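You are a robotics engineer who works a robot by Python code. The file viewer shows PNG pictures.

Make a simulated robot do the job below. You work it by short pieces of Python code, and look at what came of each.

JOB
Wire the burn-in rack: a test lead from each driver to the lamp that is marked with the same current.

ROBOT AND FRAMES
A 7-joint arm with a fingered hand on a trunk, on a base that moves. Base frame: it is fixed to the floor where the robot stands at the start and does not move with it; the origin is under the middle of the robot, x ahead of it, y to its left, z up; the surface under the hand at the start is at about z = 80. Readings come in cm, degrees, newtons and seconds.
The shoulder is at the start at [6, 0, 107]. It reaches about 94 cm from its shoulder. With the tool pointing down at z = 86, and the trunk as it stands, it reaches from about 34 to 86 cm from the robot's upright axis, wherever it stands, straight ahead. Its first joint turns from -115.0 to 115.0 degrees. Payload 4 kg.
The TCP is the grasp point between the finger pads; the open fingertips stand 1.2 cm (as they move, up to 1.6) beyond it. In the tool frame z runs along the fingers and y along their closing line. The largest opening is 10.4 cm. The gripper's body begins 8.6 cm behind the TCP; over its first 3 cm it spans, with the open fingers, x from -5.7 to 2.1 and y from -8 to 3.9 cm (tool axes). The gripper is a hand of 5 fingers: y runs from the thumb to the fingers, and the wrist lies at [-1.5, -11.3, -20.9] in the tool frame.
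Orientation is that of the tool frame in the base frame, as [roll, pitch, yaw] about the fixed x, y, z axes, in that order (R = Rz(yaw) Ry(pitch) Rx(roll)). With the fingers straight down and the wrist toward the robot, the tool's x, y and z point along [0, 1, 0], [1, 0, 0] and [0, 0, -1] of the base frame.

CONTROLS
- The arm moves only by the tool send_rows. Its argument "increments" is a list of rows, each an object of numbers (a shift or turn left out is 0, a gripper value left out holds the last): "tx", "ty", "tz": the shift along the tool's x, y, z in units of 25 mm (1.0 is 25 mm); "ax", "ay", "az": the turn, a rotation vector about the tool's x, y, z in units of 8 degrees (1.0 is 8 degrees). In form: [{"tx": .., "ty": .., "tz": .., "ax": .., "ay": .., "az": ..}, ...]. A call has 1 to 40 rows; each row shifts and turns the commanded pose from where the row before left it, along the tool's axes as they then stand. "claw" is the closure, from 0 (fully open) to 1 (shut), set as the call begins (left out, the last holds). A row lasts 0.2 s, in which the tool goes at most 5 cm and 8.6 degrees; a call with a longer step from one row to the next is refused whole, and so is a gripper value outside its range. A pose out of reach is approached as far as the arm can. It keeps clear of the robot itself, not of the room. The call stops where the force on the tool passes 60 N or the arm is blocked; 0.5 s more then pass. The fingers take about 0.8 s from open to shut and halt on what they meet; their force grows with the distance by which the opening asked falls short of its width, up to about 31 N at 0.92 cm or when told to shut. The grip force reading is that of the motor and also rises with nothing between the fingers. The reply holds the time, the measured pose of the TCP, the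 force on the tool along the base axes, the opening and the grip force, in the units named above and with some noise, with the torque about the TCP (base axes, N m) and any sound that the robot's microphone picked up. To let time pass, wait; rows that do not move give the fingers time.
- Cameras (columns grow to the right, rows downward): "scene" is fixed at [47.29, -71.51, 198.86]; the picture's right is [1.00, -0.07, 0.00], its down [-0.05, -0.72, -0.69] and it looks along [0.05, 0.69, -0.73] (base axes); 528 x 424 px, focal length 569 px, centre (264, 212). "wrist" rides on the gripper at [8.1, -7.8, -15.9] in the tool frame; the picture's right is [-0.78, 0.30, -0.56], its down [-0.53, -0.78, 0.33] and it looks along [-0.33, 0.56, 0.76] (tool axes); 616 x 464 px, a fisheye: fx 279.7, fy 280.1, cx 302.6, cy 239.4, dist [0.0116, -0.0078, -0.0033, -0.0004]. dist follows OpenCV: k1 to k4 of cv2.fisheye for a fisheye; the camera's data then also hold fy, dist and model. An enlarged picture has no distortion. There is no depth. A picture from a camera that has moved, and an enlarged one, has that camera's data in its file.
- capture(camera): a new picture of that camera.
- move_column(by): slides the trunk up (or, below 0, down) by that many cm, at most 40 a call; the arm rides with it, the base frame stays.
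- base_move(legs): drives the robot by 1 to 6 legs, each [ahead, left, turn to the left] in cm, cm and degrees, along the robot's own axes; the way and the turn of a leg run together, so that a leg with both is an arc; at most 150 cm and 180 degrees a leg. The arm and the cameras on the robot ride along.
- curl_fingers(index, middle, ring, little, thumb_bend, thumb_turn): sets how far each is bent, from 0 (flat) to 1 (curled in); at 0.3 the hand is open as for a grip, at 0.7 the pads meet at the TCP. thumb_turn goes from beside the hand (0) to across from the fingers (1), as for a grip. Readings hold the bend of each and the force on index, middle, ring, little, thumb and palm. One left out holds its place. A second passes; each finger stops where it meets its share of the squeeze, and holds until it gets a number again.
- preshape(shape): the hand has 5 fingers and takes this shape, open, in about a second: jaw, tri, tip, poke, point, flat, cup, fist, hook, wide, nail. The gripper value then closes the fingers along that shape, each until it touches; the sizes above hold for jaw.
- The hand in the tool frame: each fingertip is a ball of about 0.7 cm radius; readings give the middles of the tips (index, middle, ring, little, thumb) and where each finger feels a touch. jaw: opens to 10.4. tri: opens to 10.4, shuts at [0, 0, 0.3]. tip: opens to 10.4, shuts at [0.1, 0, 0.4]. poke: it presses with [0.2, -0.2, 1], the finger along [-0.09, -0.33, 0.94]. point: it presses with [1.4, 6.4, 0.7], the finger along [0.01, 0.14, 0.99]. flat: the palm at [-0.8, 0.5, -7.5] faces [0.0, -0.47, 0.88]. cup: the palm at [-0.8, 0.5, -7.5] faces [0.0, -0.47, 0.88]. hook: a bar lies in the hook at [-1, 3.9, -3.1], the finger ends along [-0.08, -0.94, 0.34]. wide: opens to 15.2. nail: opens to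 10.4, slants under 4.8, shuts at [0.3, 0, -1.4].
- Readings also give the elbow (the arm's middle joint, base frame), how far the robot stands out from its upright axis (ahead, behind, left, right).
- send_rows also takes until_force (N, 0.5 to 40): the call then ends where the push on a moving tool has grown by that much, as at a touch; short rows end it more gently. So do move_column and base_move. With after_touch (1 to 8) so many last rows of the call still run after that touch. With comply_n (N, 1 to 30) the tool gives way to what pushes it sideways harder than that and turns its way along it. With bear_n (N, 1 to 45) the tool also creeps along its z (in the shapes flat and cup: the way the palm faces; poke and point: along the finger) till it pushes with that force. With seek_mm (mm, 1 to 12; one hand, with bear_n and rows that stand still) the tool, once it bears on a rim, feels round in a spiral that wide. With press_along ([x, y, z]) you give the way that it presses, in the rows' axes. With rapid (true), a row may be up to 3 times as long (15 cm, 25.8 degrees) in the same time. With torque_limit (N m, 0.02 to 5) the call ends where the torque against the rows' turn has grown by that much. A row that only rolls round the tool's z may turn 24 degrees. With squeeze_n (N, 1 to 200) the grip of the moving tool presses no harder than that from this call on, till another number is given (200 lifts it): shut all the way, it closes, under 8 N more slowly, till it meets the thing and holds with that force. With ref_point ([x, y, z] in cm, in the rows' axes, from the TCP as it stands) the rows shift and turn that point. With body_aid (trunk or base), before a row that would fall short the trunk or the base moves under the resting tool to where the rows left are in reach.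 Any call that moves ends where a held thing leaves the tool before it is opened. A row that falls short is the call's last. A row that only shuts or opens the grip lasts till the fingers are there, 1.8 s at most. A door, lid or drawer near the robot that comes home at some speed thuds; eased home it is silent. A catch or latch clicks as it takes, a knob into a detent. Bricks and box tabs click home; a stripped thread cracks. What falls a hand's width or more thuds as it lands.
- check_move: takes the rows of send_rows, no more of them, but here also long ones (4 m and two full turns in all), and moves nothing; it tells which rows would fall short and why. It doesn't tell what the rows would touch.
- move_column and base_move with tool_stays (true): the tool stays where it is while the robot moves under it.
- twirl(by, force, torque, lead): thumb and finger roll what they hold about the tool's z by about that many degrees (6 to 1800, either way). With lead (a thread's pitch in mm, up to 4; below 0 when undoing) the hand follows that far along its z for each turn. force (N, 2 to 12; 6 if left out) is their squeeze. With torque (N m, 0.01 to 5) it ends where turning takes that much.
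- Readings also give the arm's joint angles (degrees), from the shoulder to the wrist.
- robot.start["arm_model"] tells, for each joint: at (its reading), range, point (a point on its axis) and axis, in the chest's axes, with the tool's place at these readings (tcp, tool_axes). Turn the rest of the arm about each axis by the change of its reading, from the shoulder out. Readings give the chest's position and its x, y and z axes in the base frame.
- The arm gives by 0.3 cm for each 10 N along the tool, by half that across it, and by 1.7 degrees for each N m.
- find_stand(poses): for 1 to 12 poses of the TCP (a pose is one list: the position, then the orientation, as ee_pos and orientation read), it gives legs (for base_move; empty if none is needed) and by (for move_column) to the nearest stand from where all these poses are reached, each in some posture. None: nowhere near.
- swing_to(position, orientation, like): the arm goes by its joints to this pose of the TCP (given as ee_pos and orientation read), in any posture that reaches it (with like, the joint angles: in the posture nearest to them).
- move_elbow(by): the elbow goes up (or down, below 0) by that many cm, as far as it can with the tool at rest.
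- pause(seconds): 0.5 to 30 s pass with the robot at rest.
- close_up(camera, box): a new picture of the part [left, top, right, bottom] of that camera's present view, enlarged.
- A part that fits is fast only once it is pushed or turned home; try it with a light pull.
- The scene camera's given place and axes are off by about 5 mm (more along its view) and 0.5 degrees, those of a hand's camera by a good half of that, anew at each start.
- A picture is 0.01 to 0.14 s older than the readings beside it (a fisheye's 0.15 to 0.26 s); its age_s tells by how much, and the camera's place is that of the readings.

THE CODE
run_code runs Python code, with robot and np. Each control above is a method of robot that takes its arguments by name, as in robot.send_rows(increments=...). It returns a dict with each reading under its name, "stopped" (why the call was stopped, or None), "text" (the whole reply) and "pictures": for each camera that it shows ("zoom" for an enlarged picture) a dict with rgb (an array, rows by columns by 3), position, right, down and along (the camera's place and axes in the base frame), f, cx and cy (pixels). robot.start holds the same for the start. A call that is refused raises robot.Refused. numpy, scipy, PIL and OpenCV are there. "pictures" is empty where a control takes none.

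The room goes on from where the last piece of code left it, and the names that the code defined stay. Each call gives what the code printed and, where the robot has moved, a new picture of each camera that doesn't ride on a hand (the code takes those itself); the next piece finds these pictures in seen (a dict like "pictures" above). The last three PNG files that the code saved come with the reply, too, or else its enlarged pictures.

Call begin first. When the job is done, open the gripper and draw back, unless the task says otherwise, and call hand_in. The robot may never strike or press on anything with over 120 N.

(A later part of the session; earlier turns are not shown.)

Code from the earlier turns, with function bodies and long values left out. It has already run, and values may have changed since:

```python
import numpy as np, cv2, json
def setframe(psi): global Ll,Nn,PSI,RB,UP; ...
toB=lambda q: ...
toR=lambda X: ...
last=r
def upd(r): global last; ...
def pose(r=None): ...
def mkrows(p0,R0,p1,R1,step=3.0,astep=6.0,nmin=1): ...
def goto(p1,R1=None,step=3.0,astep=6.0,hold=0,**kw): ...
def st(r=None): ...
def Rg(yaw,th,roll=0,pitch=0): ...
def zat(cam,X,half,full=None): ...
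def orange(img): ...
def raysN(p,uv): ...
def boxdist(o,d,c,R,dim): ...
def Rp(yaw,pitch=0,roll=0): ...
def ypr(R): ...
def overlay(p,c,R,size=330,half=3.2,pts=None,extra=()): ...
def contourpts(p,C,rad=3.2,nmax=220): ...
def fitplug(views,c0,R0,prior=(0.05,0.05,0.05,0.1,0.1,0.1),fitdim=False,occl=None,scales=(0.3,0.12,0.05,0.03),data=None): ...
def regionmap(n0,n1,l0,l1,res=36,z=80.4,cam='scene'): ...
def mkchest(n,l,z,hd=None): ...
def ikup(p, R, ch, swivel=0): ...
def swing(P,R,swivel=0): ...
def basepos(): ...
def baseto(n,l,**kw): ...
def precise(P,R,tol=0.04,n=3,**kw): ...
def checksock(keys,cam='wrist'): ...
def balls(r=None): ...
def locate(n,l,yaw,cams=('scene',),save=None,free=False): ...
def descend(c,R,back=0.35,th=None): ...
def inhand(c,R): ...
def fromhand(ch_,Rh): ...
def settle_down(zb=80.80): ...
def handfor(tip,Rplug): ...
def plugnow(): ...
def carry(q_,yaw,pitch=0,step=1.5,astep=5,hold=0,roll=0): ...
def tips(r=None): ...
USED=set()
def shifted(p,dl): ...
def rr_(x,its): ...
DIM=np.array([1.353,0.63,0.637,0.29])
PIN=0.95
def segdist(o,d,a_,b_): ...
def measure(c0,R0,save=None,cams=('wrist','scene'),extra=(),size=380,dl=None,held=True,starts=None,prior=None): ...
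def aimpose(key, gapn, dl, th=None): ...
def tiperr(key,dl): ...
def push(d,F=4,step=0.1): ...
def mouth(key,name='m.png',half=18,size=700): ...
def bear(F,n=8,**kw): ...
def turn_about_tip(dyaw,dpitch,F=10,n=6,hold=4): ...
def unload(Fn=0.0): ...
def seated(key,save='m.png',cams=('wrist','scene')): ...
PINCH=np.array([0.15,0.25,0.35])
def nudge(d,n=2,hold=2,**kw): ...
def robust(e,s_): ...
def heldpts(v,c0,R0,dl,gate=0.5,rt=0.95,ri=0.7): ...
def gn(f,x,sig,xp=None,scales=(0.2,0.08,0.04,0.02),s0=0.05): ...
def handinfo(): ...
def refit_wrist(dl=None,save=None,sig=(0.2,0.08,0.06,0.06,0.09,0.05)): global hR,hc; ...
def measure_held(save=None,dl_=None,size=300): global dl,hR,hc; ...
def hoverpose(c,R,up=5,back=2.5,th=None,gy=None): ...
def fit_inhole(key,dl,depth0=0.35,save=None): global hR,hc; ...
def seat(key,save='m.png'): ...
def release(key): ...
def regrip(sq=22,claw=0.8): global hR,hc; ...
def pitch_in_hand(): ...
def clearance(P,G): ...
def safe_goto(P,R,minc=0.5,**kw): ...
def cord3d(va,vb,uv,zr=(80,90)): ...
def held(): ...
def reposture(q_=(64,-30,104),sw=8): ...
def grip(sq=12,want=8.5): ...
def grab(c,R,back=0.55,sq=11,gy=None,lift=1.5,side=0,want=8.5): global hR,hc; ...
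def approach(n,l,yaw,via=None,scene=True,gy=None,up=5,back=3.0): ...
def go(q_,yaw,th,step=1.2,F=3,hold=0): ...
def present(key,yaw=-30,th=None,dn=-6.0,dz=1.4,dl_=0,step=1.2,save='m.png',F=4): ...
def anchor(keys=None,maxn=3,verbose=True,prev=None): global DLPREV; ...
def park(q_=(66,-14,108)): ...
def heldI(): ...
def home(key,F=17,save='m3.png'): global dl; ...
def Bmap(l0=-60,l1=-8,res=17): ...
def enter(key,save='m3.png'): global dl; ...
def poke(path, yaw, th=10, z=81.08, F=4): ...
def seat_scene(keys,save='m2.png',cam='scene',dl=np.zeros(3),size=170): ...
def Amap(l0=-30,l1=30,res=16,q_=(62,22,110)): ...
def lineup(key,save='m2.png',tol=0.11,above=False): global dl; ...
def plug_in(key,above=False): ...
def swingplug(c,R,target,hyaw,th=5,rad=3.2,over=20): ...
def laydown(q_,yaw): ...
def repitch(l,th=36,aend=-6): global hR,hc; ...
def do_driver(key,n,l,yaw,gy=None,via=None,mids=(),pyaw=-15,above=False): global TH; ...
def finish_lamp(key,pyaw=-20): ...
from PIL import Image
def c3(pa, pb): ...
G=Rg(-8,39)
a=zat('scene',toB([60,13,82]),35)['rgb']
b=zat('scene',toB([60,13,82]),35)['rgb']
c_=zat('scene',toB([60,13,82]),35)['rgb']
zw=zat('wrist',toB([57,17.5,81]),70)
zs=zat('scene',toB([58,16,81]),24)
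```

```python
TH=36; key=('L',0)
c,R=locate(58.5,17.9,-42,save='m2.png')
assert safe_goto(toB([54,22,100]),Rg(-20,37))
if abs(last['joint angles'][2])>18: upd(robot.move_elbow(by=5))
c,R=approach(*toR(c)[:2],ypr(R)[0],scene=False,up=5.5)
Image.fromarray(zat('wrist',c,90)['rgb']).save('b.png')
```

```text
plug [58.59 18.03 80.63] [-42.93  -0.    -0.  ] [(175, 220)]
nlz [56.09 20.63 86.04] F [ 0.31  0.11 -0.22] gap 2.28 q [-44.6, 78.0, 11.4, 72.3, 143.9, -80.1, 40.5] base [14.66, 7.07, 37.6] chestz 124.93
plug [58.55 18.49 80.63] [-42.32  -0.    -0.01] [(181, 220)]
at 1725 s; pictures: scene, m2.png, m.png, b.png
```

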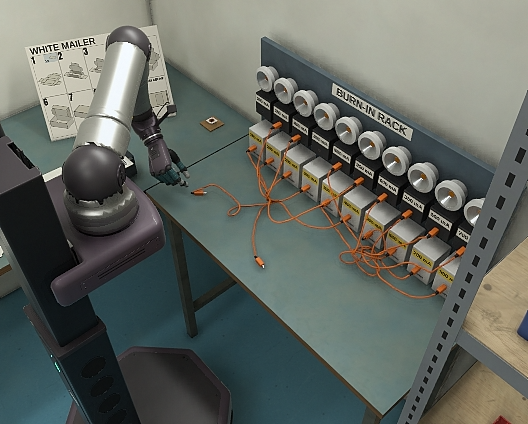

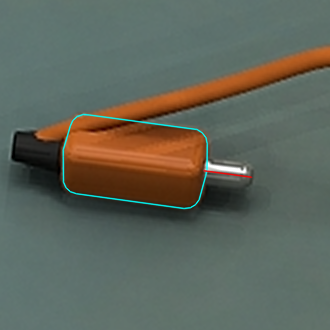

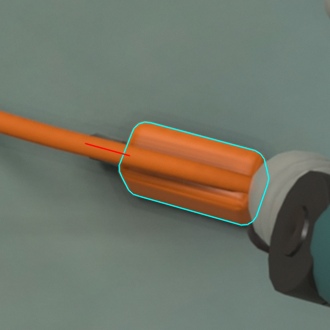

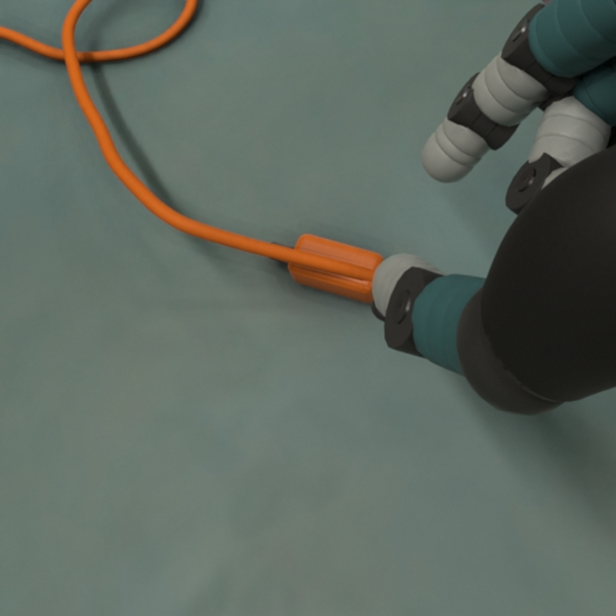

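```python
upd(robot.send_rows(increments=[{}]*3,claw=0.77))
ok=grab(c,R,back=0.3,want=8)
print(ok,held(),last['finger forces']); st()
Image.fromarray(zat('wrist',pose()[0],90)['rgb']).save('b.png')
```

```text
balls [array([57.05, 17.77, 80.8 ]), array([59.67, 20.68, 80.91])] ff [0.0, 0.0, 0.0, 0.0, 1.6, 0.0] [None, None, None, None, [-0.6, -2.22, 1.14]]
ff [4.3, 0.0, 0.0, 0.1, 4.6, 0.0]
sq 18.7 ff 7.4 7.4 gap 0.95
sq 26.533783783783782 ff 10.3 10.3 gap 0.84
refit [ 0.29  0.09 -0.01] [-0.3 -0.1  1.4] inl 219 250
pinch in plug [-0.71  0.18  0.46] pitch 35.9 yaw 1.3
True True [10.3, 0.0, 0.0, 0.0, 10.3, 0.0]
nlz [58.09 19.18 82.61] F [-0.04 -0.04 -0.11] gap 0.84 q [-43.4, 82.9, 9.7, 68.4, 142.2, -77.9, 38.4] base [14.66, 7.07, 37.6] chestz 124.72
at 1737 s; pictures: scene, m2.png, b.png
```

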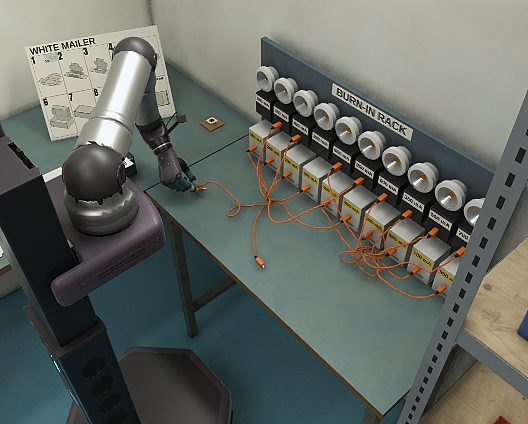

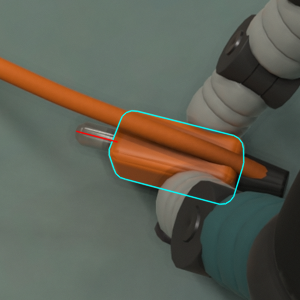

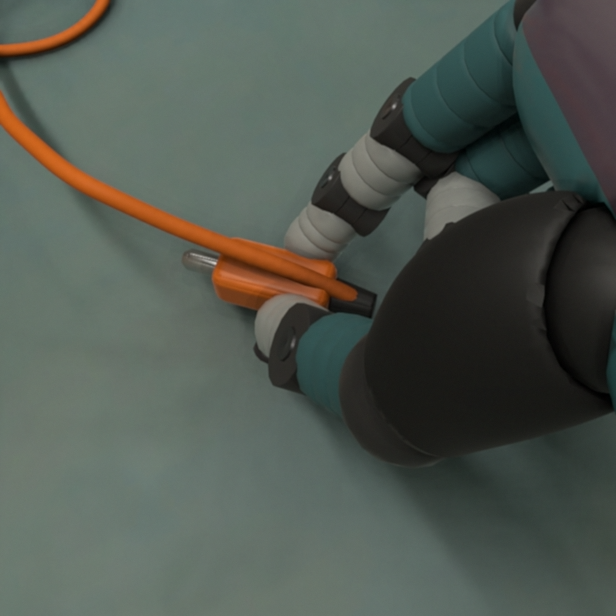

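```python
go((59.5,19,84.5),-5,36,step=0.8)
go((61,20,84.5),35,36,step=0.8,hold=1)
a=zat('scene',toB([62,15,83]),45)['rgb']
go((62.5,21.5,84),78,36,step=0.8,hold=2); st(); print(last['finger forces'])
b=zat('scene',toB([62,15,83]),45)['rgb']
Image.fromarray(np.hstack([a,b])).save('a.png')
Image.fromarray(zat('wrist',pose()[0],110)['rgb']).save('b.png')
```

```text
nlz [62.59 21.49 84.03] F [ 0.1   0.56 -0.85] gap 0.93 q [-46.7, 76.8, -17.9, 112.7, 1.6, -56.2, 73.4] base [14.66, 7.07, 37.6] chestz 124.89
[11.0, 0.0, 0.0, 0.1, 11.3, 0.1]
at 1744 s; pictures: scene, a.png, b.png
```

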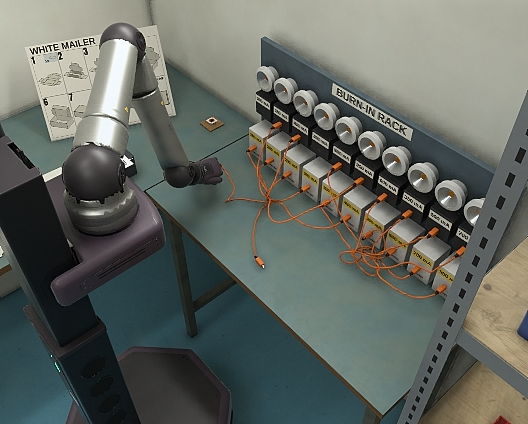

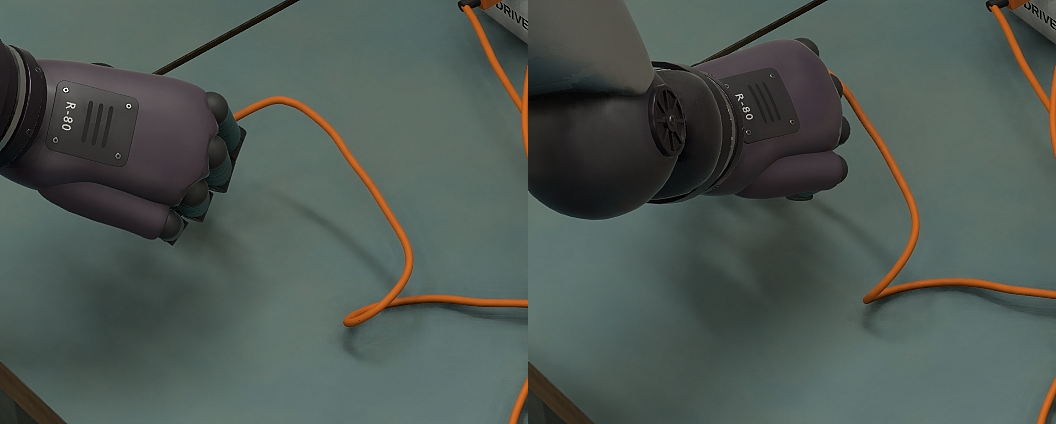

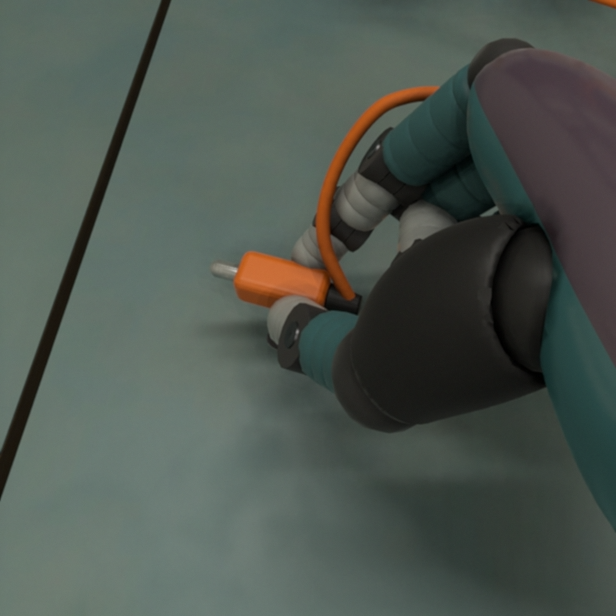

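```python
print(DIM,PIN,PINCH)
b_=balls(); print([toR(b) for b in b_],np.linalg.norm(b_[0]-b_[1]))
print(last['text'])
q=refit_wrist(save='m2.png',sig=(0.3,0.2,0.1,0.1,0.2,0.2)); print(handinfo())
Image.fromarray(zat('wrist',pose()[0],40)['rgb']).save('b.png')
```

```text
[1.35 0.63 0.64 0.29] 0.95 [0.15 0.25 0.35]
[array([63.69, 21.64, 83.69]), array([61.5 , 21.84, 83.84])] 2.2019536779868902
t: 1743.7
ee_pos: [36.73, 55.05, 84.03]
orientation: [179.5, -36.1, 115.6]
ft_force: [0.3, -0.2, -0.6]
mean force: [-0.26, 0.5, -0.85]
wrist_torque: [-0.01, -0.01, -0.01]
finger_gap: 0.93
grasp_force: 12.0
shape: tip
bend: [0.67, 1.0, 1.0, 1.0, 0.66, 1.0]
finger forces: [11.0, 0.0, 0.0, 0.1, 11.3, 0.1]
fingertips: [[0.09, 1.04, 0.5], [-0.77, -0.23, -5.9], [-2.49, -0.45, -6.55], [-3.72, -0.59, -7.04], [-0.02, -1.14, 0.21]]
touch: [[0.05, 0.59, 0.29], -, -, -, [-0.04, -0.67, 0.26]]
joint angles: [-46.7, 76.8, -17.9, 112.7, 1.6, -56.2, 73.4]
elbow: [22.76, 44.97, 132.88]
joints allow a turn about the tool's z of: [230.0, -90.0]
trunk travel left (down, up): [-82.8, 16.2]
robot x, y, heading: [14.66, 7.07, 37.6]
stands out: [50.0, 27.6, 33.1, 27.6]
chest position: [14.67, 7.54, 124.89]
chest axes: [[0.792, 0.6106, -0.0014], [-0.6106, 0.7919, -0.0017], [0.0, 0.0022, 1.0]]
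refit [-0.09  0.26 -0.06] [-1.5 -0.7 -0.4] inl 254 305
pinch in plug [-0.68 -0.13  0.4 ] pitch 35.1 yaw 0.9
at 1748 s; pictures: m2.png, b.png
```

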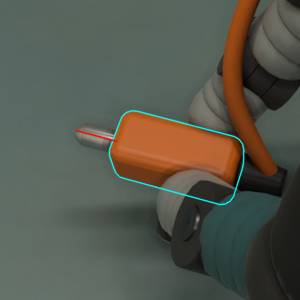

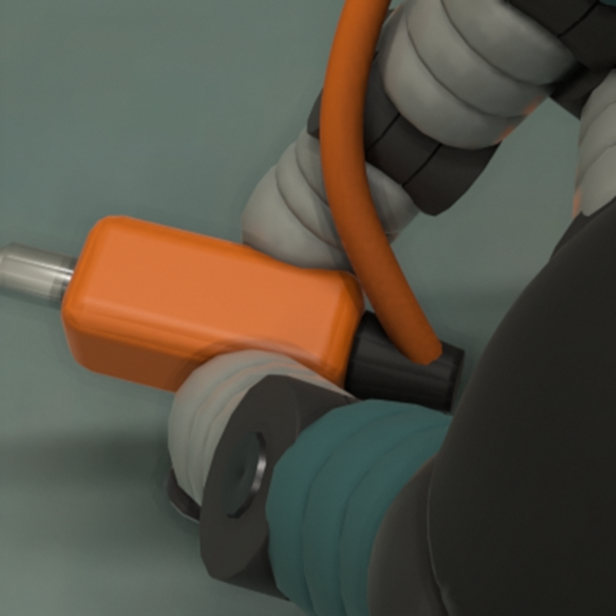

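```python
go((65,20,90),50,40,step=1)
print(toR(last['ft_force']),last['finger forces'])
go((70,19.5,95),22,44,step=1,hold=2)
print(toR(last['ft_force']),last['finger forces']); st()
a=zat('scene',toB([68,12,88]),60)['rgb']; a2=zat('wrist',pose()[0],70)['rgb']
go((76,19.5,97),2,44,step=1,hold=2)
print(toR(last['ft_force']),last['finger forces']); st()
b=zat('scene',toB([70,12,88]),60)['rgb']
Image.fromarray(np.hstack([a,b])).save('a.png')
Image.fromarray(np.hstack([a2,zat('wrist',pose()[0],70)['rgb']])).save('b.png')
```

```text
[0.74 0.31 0.6 ] [11.0, 0.1, 0.1, 0.0, 11.4, 0.0]
[-0.2 -0.6  0.3] [11.0, 0.1, 0.0, 0.0, 11.2, 0.0]
nlz [69.94 19.67 95.1 ] F [-0.28 -0.12 -0.49] gap 0.93 q [-62.6, 62.2, -23.2, 105.1, 92.8, -33.1, 40.1] base [14.66, 7.07, 37.6] chestz 124.69
[-0.37 -0.98 -0.3 ] [11.1, 0.0, 0.1, 0.0, 11.2, 0.1]
nlz [75.98 19.44 97.02] F [ 0.09  0.3  -0.1 ] gap 0.93 q [-50.8, 64.1, -14.2, 84.2, 120.9, -51.3, 14.9] base [14.66, 7.07, 37.6] chestz 124.74
at 1762 s; pictures: scene, a.png, b.png
```

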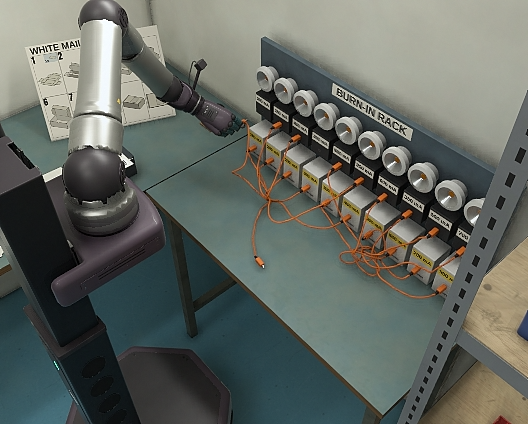

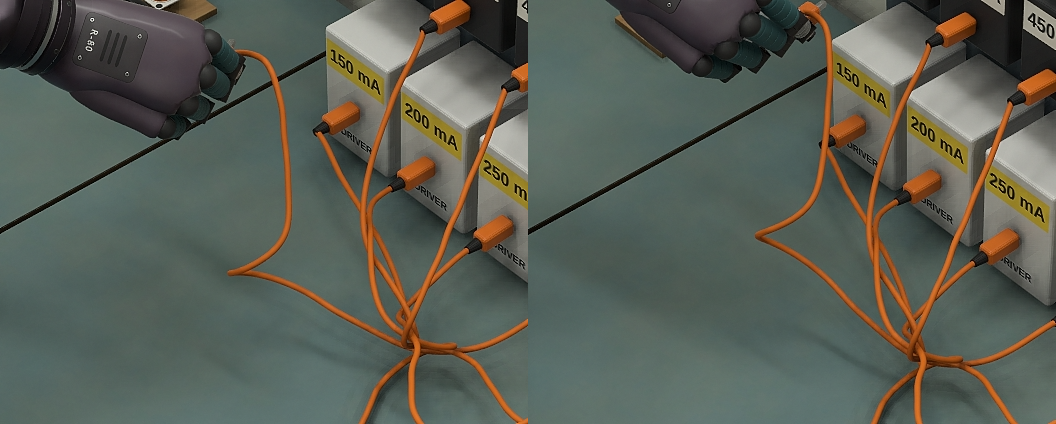

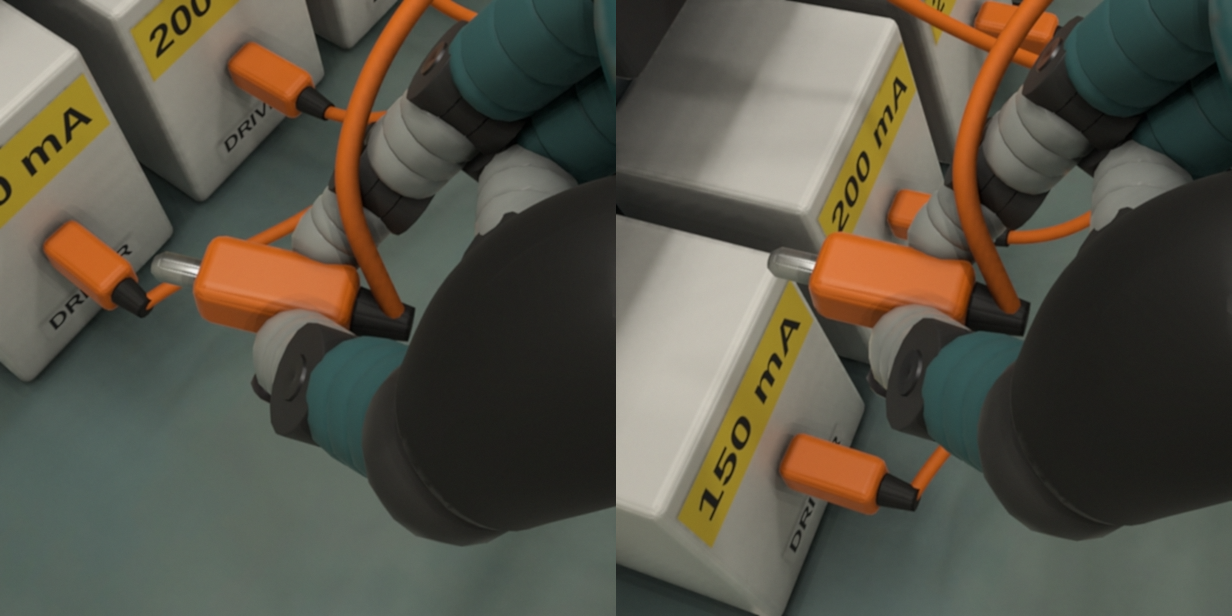

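```python
ok=present(key,yaw=-15,th=45,dz=0.7,dn=-6.0); print(ok); st()
Image.fromarray(zat('scene',pose()[0],40)['rgb']).save('a.png')
```

```text
refit [-0.14 -0.28  0.06] [ 0.1 -0.3  1.3] inl 195 252
measure [(183, 245), (249, 252)] pinch in plug [-0.66  0.35  0.57] pitch 36.7 yaw 4.3 dl [ 0.08  0.14 -0.04]
ff 11.0 F [-0.07 -0.12  0.1 ]
True
nlz [79.56 19.61 96.87] F [-0.07 -0.12  0.1 ] gap 0.93 q [-45.0, 73.0, -10.0, 61.6, 132.4, -70.1, 8.9] base [14.66, 7.07, 37.6] chestz 124.61
at 1764 s; pictures: scene, m.png, a.png
```

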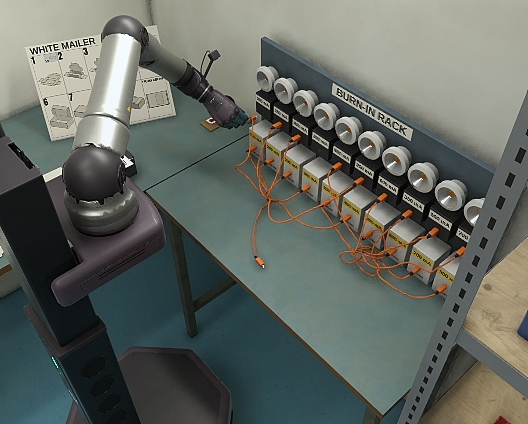

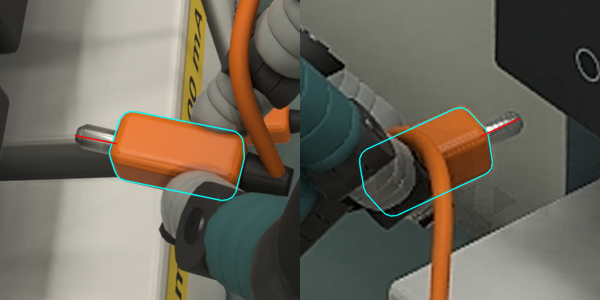

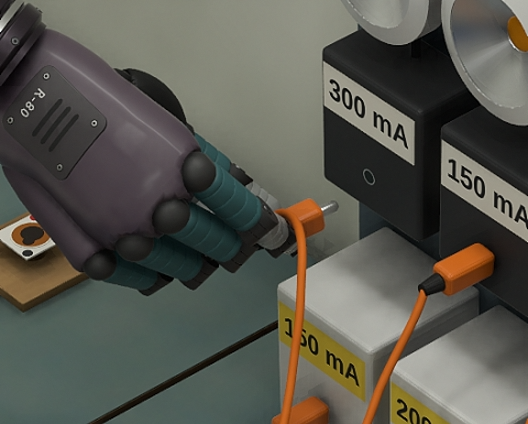

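```python
ok=lineup(key); print(ok)
if ok: ok=enter(key); print(ok)
if ok: ok=home(key); print(ok)
st(); Image.fromarray(zat('scene',pose()[0],40)['rgb']).save('a.png')
```

```text
refit [-0.14  0.17 -0.02] [ 1.1 -0.  -0.5] inl 208 261
tip err [-0.62  0.08  0.2 ] [-0.62  0.04  1.84] dl [0.05 0.01 0.02]
refit [ 0.08  0.07 -0.01] [-0.8 -0.5 -0.9] inl 224 264
tip err [-0.66 -0.05  0.01] [-1.47  0.32  0.65] dl [ 0.18 -0.02  0.06]
True
refit [-0.05 -0.15  0.02] [-1.2 -3.5  4.1] inl 240 257
F [-3.66 -0.35  1.2 ] ff 25.2 free fit tip [ 0.2  -0.02  0.17]
depth 0.21 ypr [ 4.1  1.8 -0.1] off [-0.03  0.01] inl 224 236
refit [-0.03  0.11 -0.08] [-3.4 -1.8  0.8] inl 243 260
F [-4.74 -1.92  0.4 ] ff 25.7 free fit tip [0.27 0.07 0.29]
depth 0.30 ypr [ 5.4  0.6 -2.6] off [-0.03  0.01] inl 219 234
True
  >> heard: snap
moved [ 0.76  0.36 -0.22] F [-14.37  -4.     2.8 ] ff 27.8 24.2
anchor [ 0.06 -0.03  0.04] [] []
depth 0.82 ypr [ 2.9 -3.1 -3.3] off [-0.06  0.03] inl 192 230
True
nlz [83.4  20.17 96.96] F [-12.7   -2.73   2.66] gap 0.55 q [-38.1, 76.7, -5.3, 47.4, 134.9, -74.9, -8.1] base [14.66, 7.07, 37.6] chestz 124.86
at 1774 s; pictures: scene, m2.png, m3.png, a.png
```

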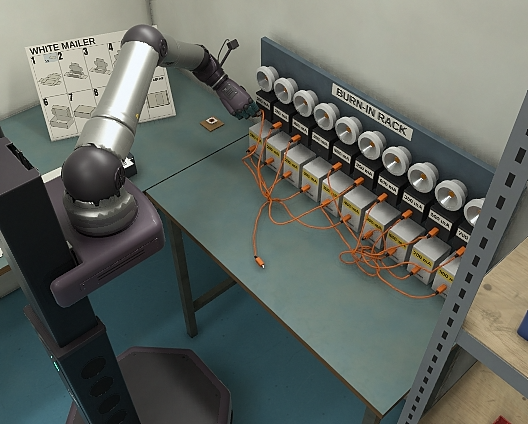

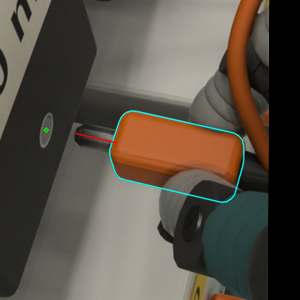

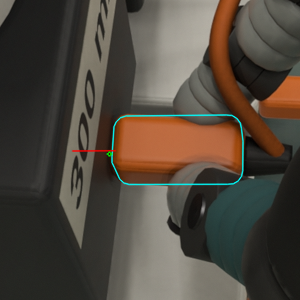

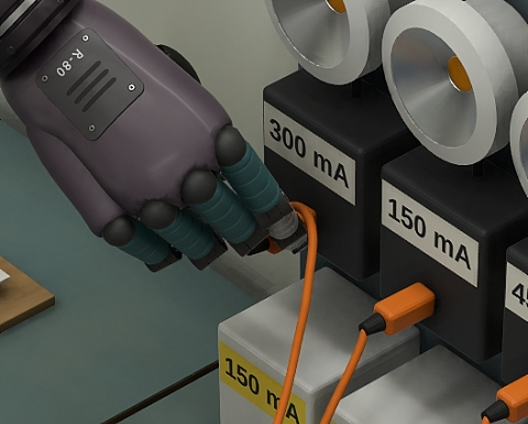

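```python
nudge(toB([0,-0.1,0.08]),n=2,hold=1)
p,G=pose(); r=upd(robot.send_rows(increments=[{}]*6,bear_n=17,press_along=[float(x) for x in G.T@Nn])); print(toR(pose()[0]-p),toR(r['ft_force']),r['finger forces'])
dl=anchor(verbose=False); x=fit_inhole(key,dl,save='m3.png')
for k in range(3):
    F=toR(last['ft_force'])
    if F[0]>-3.5: break
    nudge(toB([(F[0]+1.5)*0.035,0,0]),hold=2)
print('eased F',toR(last['ft_force']))
upd(robot.send_rows(increments=[{}]*4,claw=0.76)); st(); print(last['finger forces'])
a=zat('wrist',pose()[0],70)['rgb']; Image.fromarray(a).save('b.png'); Image.fromarray(zat('scene',pose()[0],30)['rgb']).save('a.png')
```

```text
[ 0.18 -0.1   0.26] [-17.89  -1.69   2.  ] [27.1, 0.0, 0.1, 0.1, 25.0, 0.0]
anchor [ 0.06 -0.03  0.04] [] []
depth 0.90 ypr [ 2.7 -4.9 -2.8] off [-0.06  0.03] inl 176 245
eased F [ 0.54 -2.42 -1.6 ]
nlz [83.46 20.14 97.2 ] F [-0.45 -0.31 -0.66] gap 2.49 q [-38.3, 75.7, -5.2, 49.4, 134.3, -73.9, -7.0] base [14.66, 7.07, 37.6] chestz 124.77
[0.1, 0.0, 0.0, 0.0, 0.1, 0.0]
at 1781 s; pictures: scene, m3.png, b.png, a.png
```

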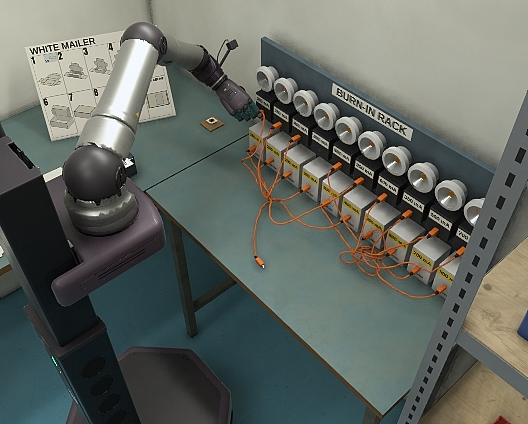

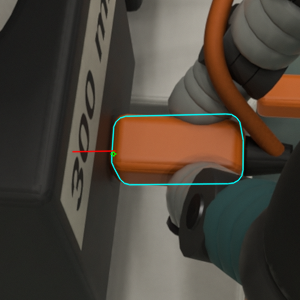

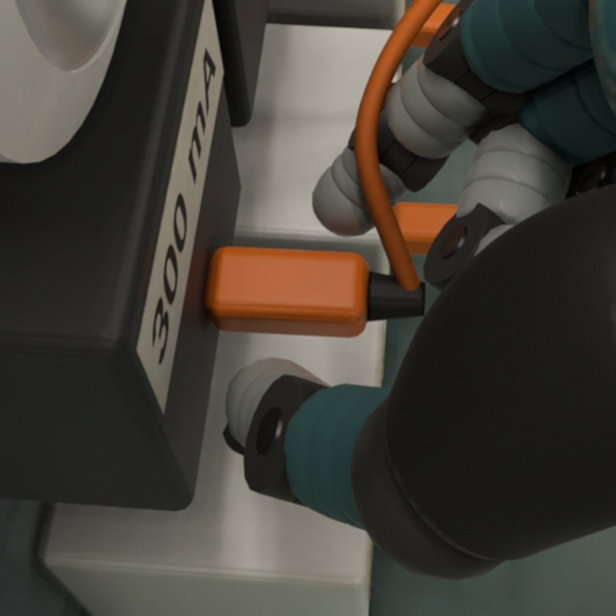

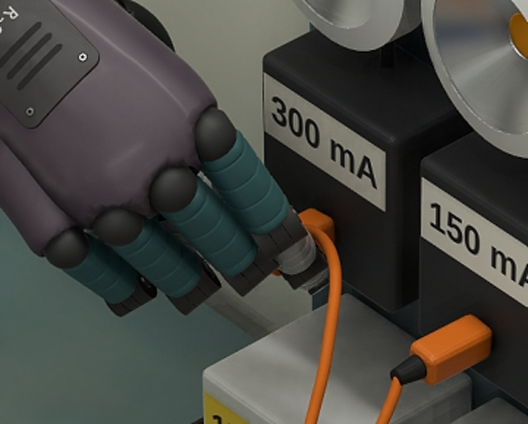

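```python
p,G=pose(); r=goto(p+toB([-3,0,0.6]),G,step=0.4,until_force=3,hold=2); st()
a=zat('wrist',pose()[0]+2*Nn,80)['rgb']; b=zat('scene',pose()[0],35)['rgb']
Image.fromarray(a).save('b.png'); Image.fromarray(b).save('a.png')
```

```text
nlz [80.26 20.09 97.78] F [-0.46 -0.49  0.19] gap 2.39 q [-40.2, 70.9, -4.8, 58.7, 133.6, -72.0, -2.7] base [14.66, 7.07, 37.6] chestz 124.77
at 1784 s; pictures: scene, b.png, a.png
```

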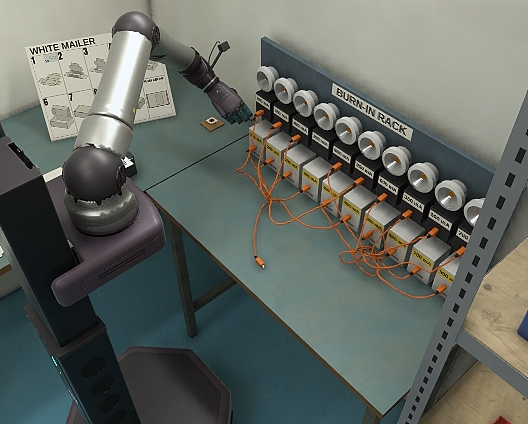

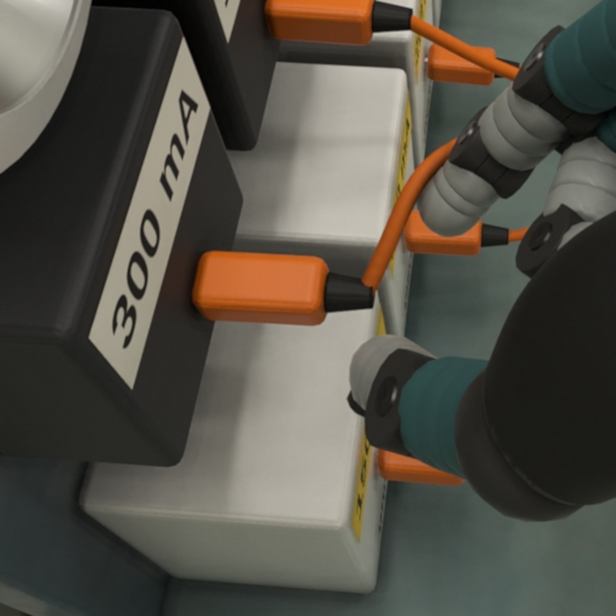

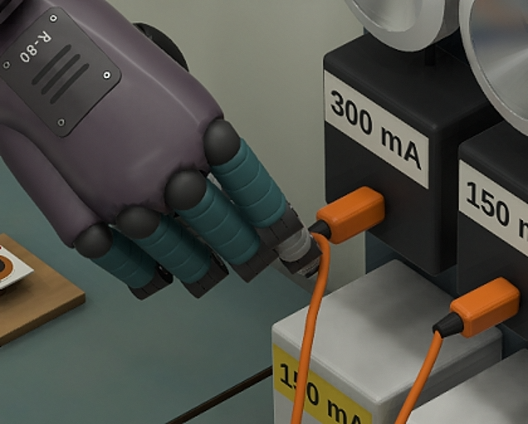

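```python
p,G=pose(); goto(p+toB([-2,0.3,1.5]),G,step=0.6,until_force=3); goto(p+toB([-2.5,0.3,5]),G,step=1.2,hold=2)
USED.add(key); seat(key,'m3.png')
Amap(-22,30,18,q_=(58,28,111))
```

```text
SEAT ('L', 0) depth 0.93 [ 1.3  1.4 -4.9] 265 300
nlz [ 58.11  28.26 111.2 ] F [-0.96 -0.16  0.71] gap 2.39 q [-62.8, 40.7, -0.3, 93.7, 133.3, -77.6, 10.2] base [14.66, 7.07, 37.6] chestz 124.76
at 1789 s; pictures: scene, m3.png, m.png
```

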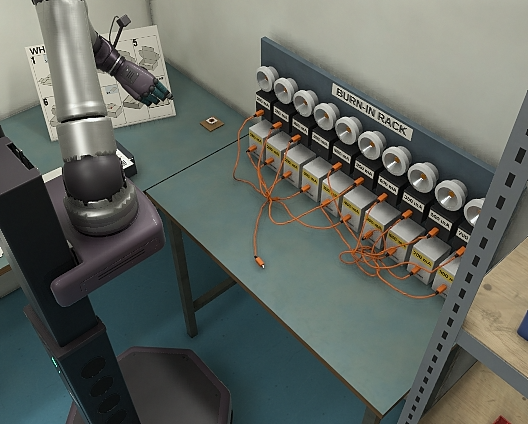

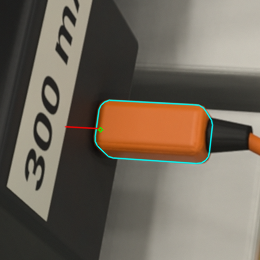

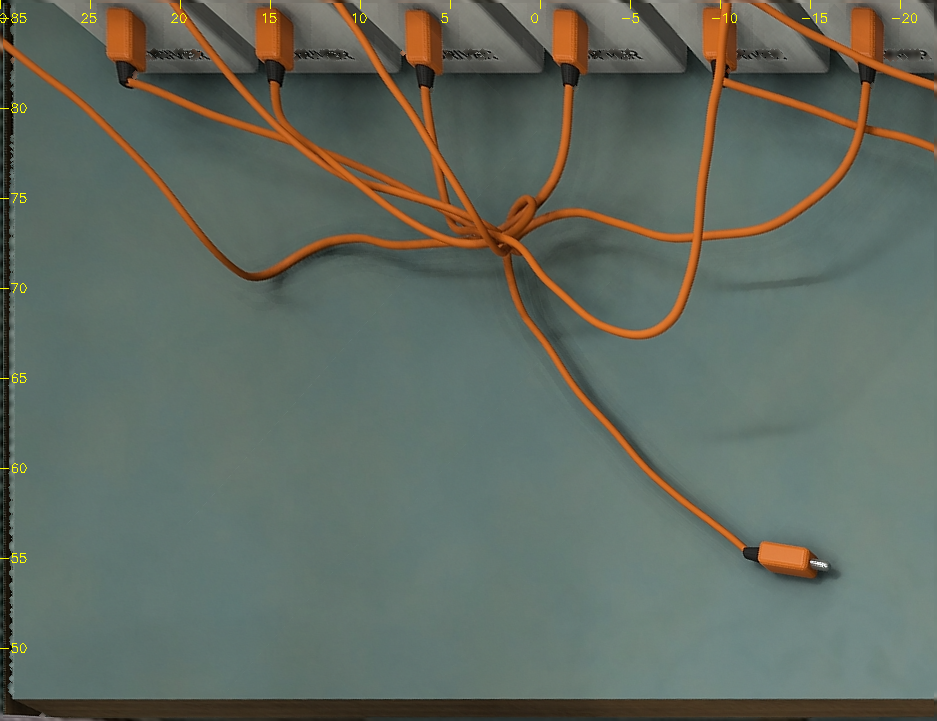

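```python
TH=36; key=('L',3)
c,R=locate(54.9,-13.8,-97,save='m2.png')
assert safe_goto(toB([56,-5,104]),Rg(-35,37))
if abs(last['joint angles'][2])>18: upd(robot.move_elbow(by=5))
for gy in (-97,-90,-85):
    P,G=hoverpose(c,R,up=0.5,back=0.5,gy=gy); print(gy,clearance(P,G),robot.check_move(increments=mkrows(*pose(),P,G,3,6)[:40])['text'][:150])
c,R=approach(*toR(c)[:2],ypr(R)[0],scene=False,gy=-90,up=5.5)
```

```text
plug [ 54.91 -13.78  80.63] [-99.26  -0.    -0.01] [(191, 220)]
-97 (10.6, 'driver', 'wrist') every row is in reach
fingertips at the last pose, as now bent (base frame): [[50.1, 22.2, 81.1], [50.3, 26.6, 84.7], [49.7, 28.3, 84.4], [49.1, 29.5,
-90 (12.1, 'driver', 'wrist') every row is in reach
fingertips at the last pose, as now bent (base frame): [[50.2, 22.0, 81.1], [49.9, 26.4, 84.7], [49.0, 28.0, 84.4], [48.3, 29.1,
-85 (13.2, 'driver', 'wrist') every row is in reach
fingertips at the last pose, as now bent (base frame): [[50.3, 21.9, 81.1], [49.6, 26.2, 84.7], [48.6, 27.7, 84.4], [47.8, 28.8,
nlz [ 55.5  -10.36  86.27] F [-0.15 -0.08 -0.44] gap 2.39 q [1.0, 72.9, 11.0, 88.3, 144.4, -71.3, 47.6] base [14.66, 7.07, 37.6] chestz 124.82
plug [ 54.81 -13.49  80.63] [-99.73  -0.    -0.01] [(186, 220)]
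at 1797 s; pictures: scene, m2.png, m.png
```

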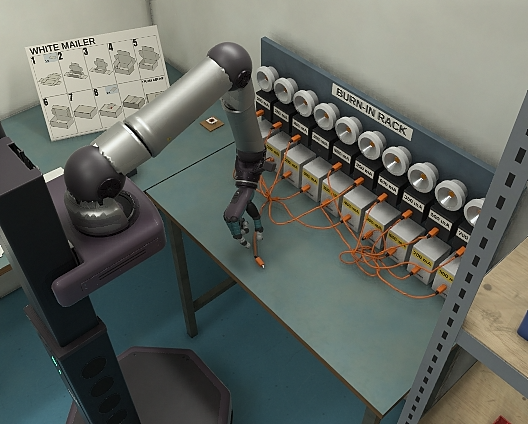

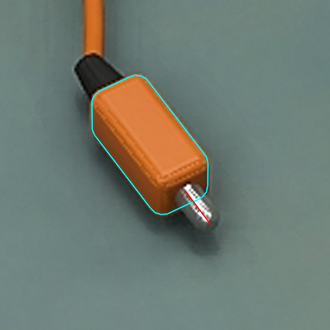

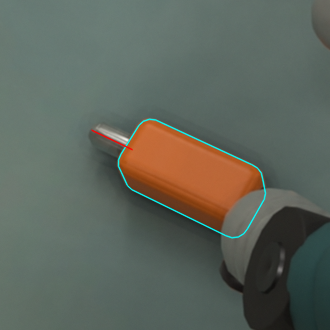

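```python
ok=grab(c,R,gy=-96,back=0.4,want=10)
print(ok,last['finger forces']); st()
```

```text
balls [array([ 53.07, -12.87,  81.06]), array([ 57.04, -13.25,  81.22])] ff [0.1, 0.0, 0.0, 0.1, 1.2, 0.0] [None, None, None, None, [-0.44, -2.23, 1.22]]
ff [5.0, 0.0, 0.0, 0.0, 5.5, 0.0]
sq 18.7 ff 8.0 8.0 gap 0.81
sq 29 ff 12.0 11.9 gap 0.64
refit [ 0.05  0.12 -0.01] [0.1 0.1 1.7] inl 217 255
pinch in plug [-0.52  0.17  0.45] pitch 35.9 yaw -0.2
True [12.0, 0.1, 0.0, 0.0, 11.9, 0.0]
nlz [ 54.99 -12.79  82.55] F [-0.11 -0.23 -0.12] gap 0.64 q [6.7, 79.7, 12.5, 82.7, 142.6, -71.4, 49.1] base [14.66, 7.07, 37.6] chestz 124.9
at 1809 s; pictures: scene, m2.png
```

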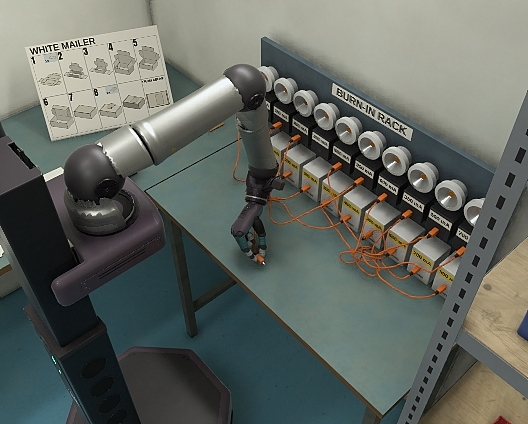

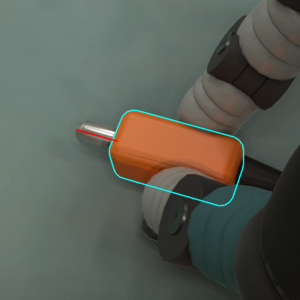

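```python
go((56.5,-9.5,88.5),-75,40,step=1)
print(toR(last['ft_force']),last['finger forces'])
go((62,-5,95),-38,50,step=1)
print(toR(last['ft_force']),last['finger forces']); st()
go((70,-3.5,98),-20,56,step=1,hold=2)
print(toR(last['ft_force']),last['finger forces']); st()
r=robot.capture(camera='wrist'); Image.fromarray(r['pictures']['wrist']['rgb']).resize((1232,928)).save('b.png')
Image.fromarray(zat('scene',toB([70,-3,88]),60)['rgb']).save('a.png')
```

```text
[-0.67 -0.87  0.4 ] [12.8, 0.0, 0.0, 0.1, 12.8, 0.0]
[-0.28  0.46  0.4 ] [12.3, 0.0, 0.0, 0.1, 12.1, 0.0]
nlz [62.11 -5.14 95.05] F [-0.28  0.46  0.4 ] gap 0.67 q [-19.3, 61.8, 8.8, 107.6, 109.2, -69.5, 54.7] base [14.66, 7.07, 37.6] chestz 124.89
[ 0.26 -0.32  0.1 ] [12.5, 0.0, 0.1, 0.0, 12.4, 0.0]
nlz [70.01 -3.54 98.04] F [-0.19 -0.15  0.31] gap 0.69 q [-21.9, 59.9, 3.7, 106.8, 92.5, -66.5, 52.9] base [14.66, 7.07, 37.6] chestz 124.89
at 1821 s; pictures: scene, b.png, a.png
```

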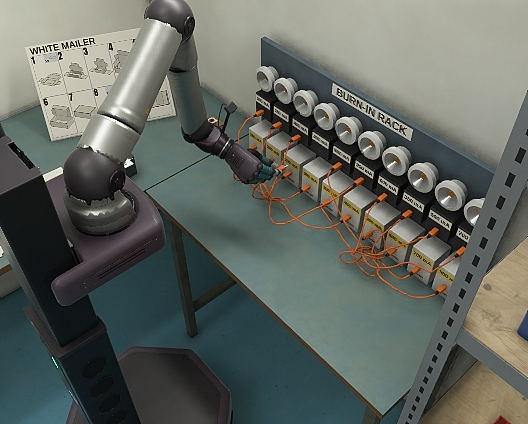

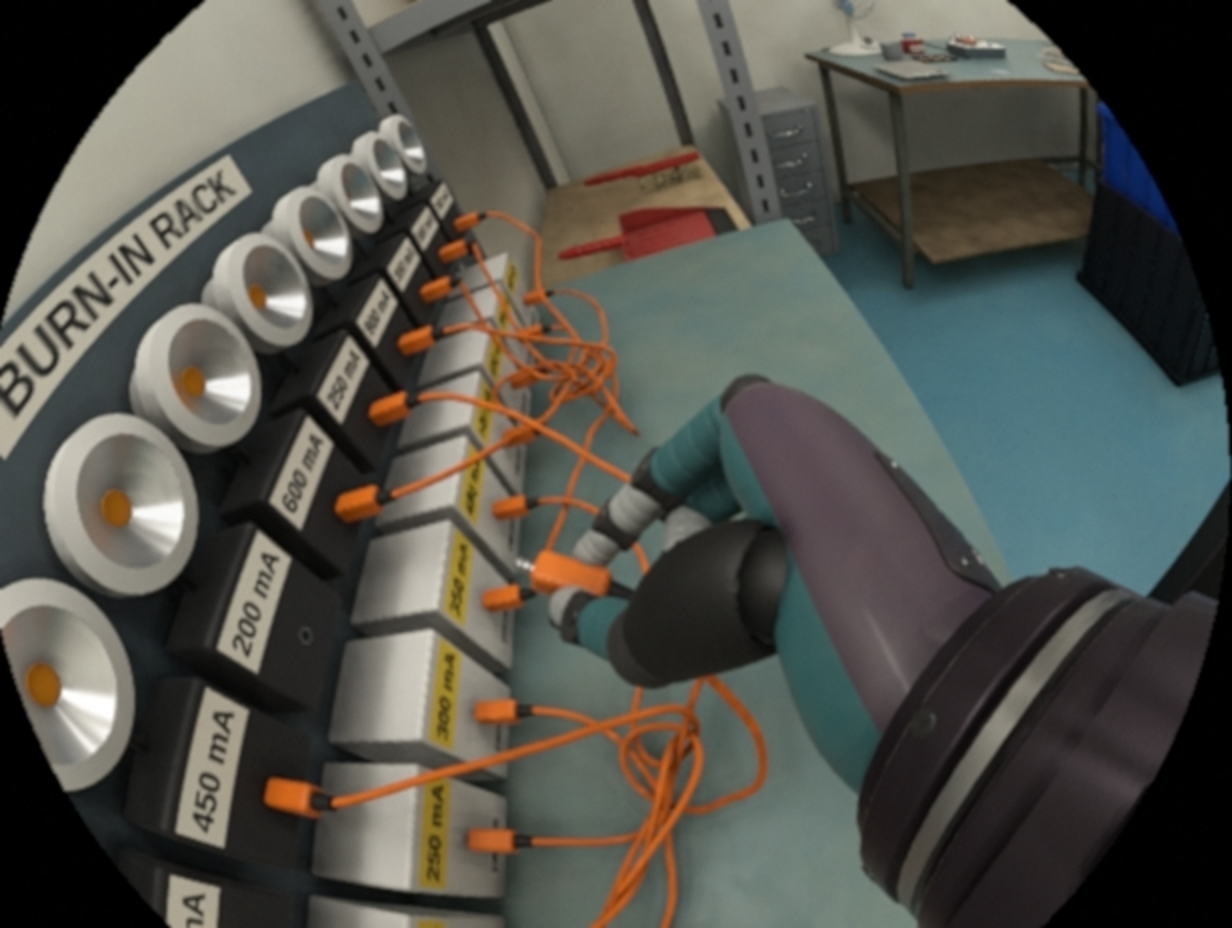

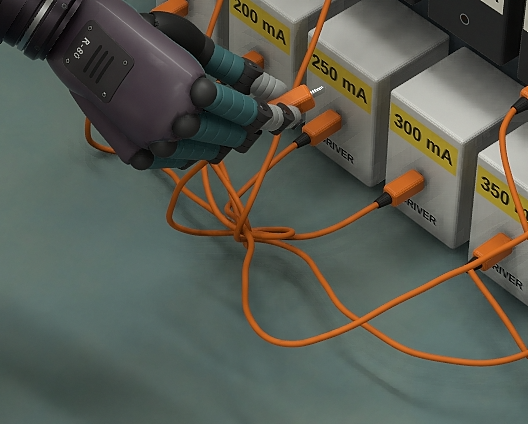

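```python
go((77,-4.2,99.5),-20,57,step=1)
print(toR(last['ft_force']),last['finger forces'])
go((80.3,-4.8,100.5),-20,57,step=0.8,hold=1)
print(toR(last['ft_force']),last['finger forces'])
ok=present(key,yaw=-20,th=47,dz=0.7,dn=-6.0); print(ok); st()
Image.fromarray(zat('scene',toB([74,-3,90]),60)['rgb']).save('a.png')
```

```text
[ 0.6 -0.2 -0.3] [12.5, 0.0, 0.0, 0.0, 12.6, 0.1]
[ 0.04 -0.28 -0.8 ] [12.5, 0.1, 0.1, 0.0, 12.5, 0.1]
refit [-0.04  0.07 -0.04] [ 1.3  0.7 -0.9] inl 202 247
measure [(205, 245), (259, 273)] pinch in plug [-0.46  0.3   0.71] pitch 36.3 yaw -1.2 dl [ 0.09  0.   -0.04]
ff 12.1 F [-0.12  0.13 -0.26]
True
nlz [79.56 -4.04 96.69] F [-0.12  0.13 -0.26] gap 0.71 q [-14.3, 63.4, 5.2, 87.7, 99.0, -62.2, 27.4] base [14.66, 7.07, 37.6] chestz 124.62
at 1829 s; pictures: scene, m.png, a.png
```

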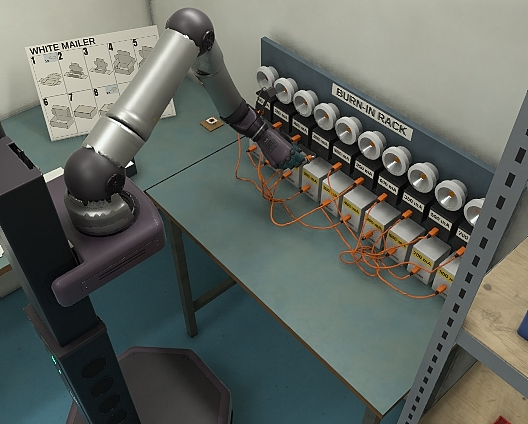

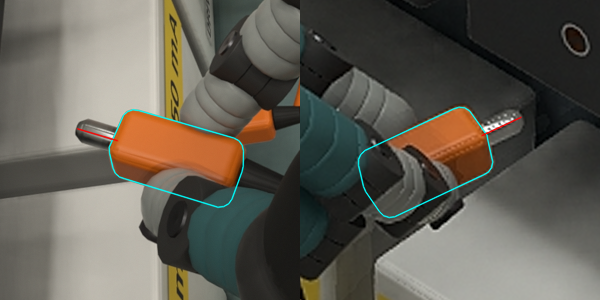

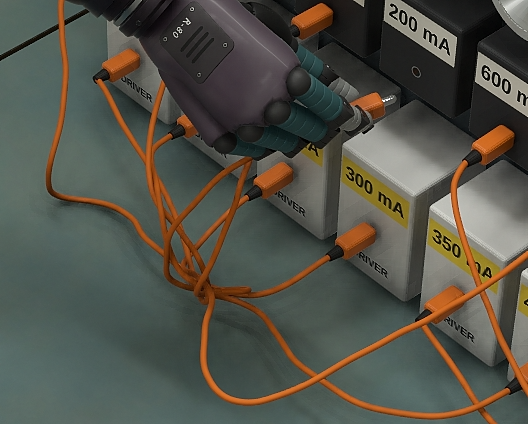

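```python
ok=plug_in(key); print(ok); st()
```

```text
refit [-0.14  0.   -0.01] [-1.3 -1.1 -0.1] inl 204 247
anchor [ 0.09  0.   -0.04] [] []
tip err [-0.71  0.11  0.15] [0.09 1.12 1.61] dl [ 0.09  0.   -0.04]
refit [ 0.1   0.04 -0.  ] [-0.5 -1.   0.4] inl 215 251
tip err [-0.81  0.02  0.04] [0.48 2.1  1.09] dl [ 0.11  0.04 -0.04]
refit [-0.19 -0.03  0.01] [-0.1  0.3  1.8] inl 186 240
F [-2.93 -1.04 -0.2 ] ff 28.3 free fit tip [0.29 0.04 0.08]
depth 0.34 ypr [3.3 3.7 0.8] off [ 0. -0.] inl 163 211
  >> heard: snap
moved [0.76 0.17 0.21] F [-15.49  -1.51   0.3 ] ff 29.6 29.1
anchor [ 0.07 -0.04 -0.01] [] []
depth 0.85 ypr [ 2.3 -1.1  5.7] off [-0.06  0.03] inl 140 212
eased F [-2.83 -0.74 -2.9 ]
anchor [ 0.07 -0.04 -0.01] [] []
SEAT ('L', 3) depth 0.80 [-1.3  1.5  0.4] 251 300
False
nlz [ 79.31  -4.05 103.31] F [-0.24  0.27  0.21] gap 2.5 q [-6.4, 48.5, 10.1, 95.4, 100.9, -54.0, 0.0] base [14.66, 7.07, 37.6] chestz 124.6
at 1845 s; pictures: scene, m2.png, m3.png
```

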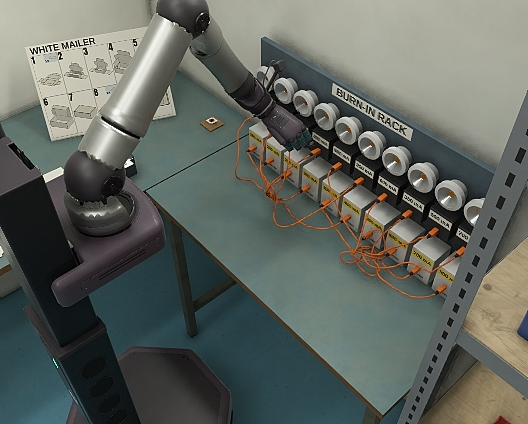

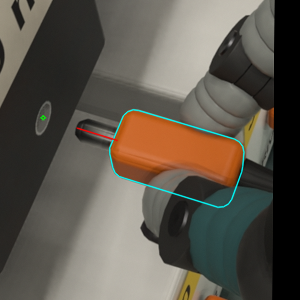

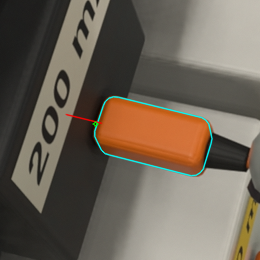

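```python
park((58,28,111))
seat_scene(sorted(USED))
```

```text
nlz [ 57.69  27.85 110.7 ] F [-0.66  0.55  0.51] gap 2.5 q [-42.7, 43.8, 27.7, 95.2, 118.9, -87.8, 19.7] base [14.66, 7.07, 37.6] chestz 124.63
SEAT ('D', 0) depth 0.92 [-0.8  1.1  2.9] 335 400
SEAT ('D', 1) depth 0.95 [ 0.5 -0.1 -2.5] 334 400
SEAT ('D', 2) depth 0.83 [ 0.3  2.1 -1.6] 224 400
SEAT ('D', 3) depth 0.84 [-2.1  1.6  0.3] 334 400
SEAT ('D', 4) depth 0.96 [ 0.3  0.5 -0.8] 207 400
SEAT ('D', 5) depth 0.94 [-0.8  0.5 -0.6] 311 400
SEAT ('D', 6) depth 0.81 [ 0.5  1.2 -6.6] 325 400
SEAT ('D', 7) depth 0.96 [ 0.1 -0.3 -2. ] 217 400
SEAT ('D', 8) depth 0.85 [ 0.5 -3.  -2.4] 262 400
SEAT ('D', 9) depth 0.85 [-3.4  1.1 -3.3] 338 400
SEAT ('L', 0) depth 0.97 [-0.5  0.4 -8.7] 341 400
SEAT ('L', 1) depth 0.94 [-2.1  0.   1.6] 333 400
SEAT ('L', 2) depth 0.90 [-2.5  0.8 -0.7] 333 400
SEAT ('L', 3) depth 0.93 [-2.8 -0.2 -3.3] 332 400
SEAT ('L', 4) depth 0.95 [ 0.2  1.5 -2.6] 331 400
SEAT ('L', 5) depth 0.96 [-0.8  0.6 -5.4] 333 400
SEAT ('L', 6) depth 0.92 [0.2 3.2 0.3] 338 400
SEAT ('L', 7) depth 0.96 [-1.2  0.8 -1. ] 336 400
SEAT ('L', 8) depth 0.97 [-0.3  0.8 -4.1] 335 400
SEAT ('L', 9) depth 0.94 [-1.3  1.8  2.3] 237 400
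at 1849 s; pictures: scene, m2.png
```

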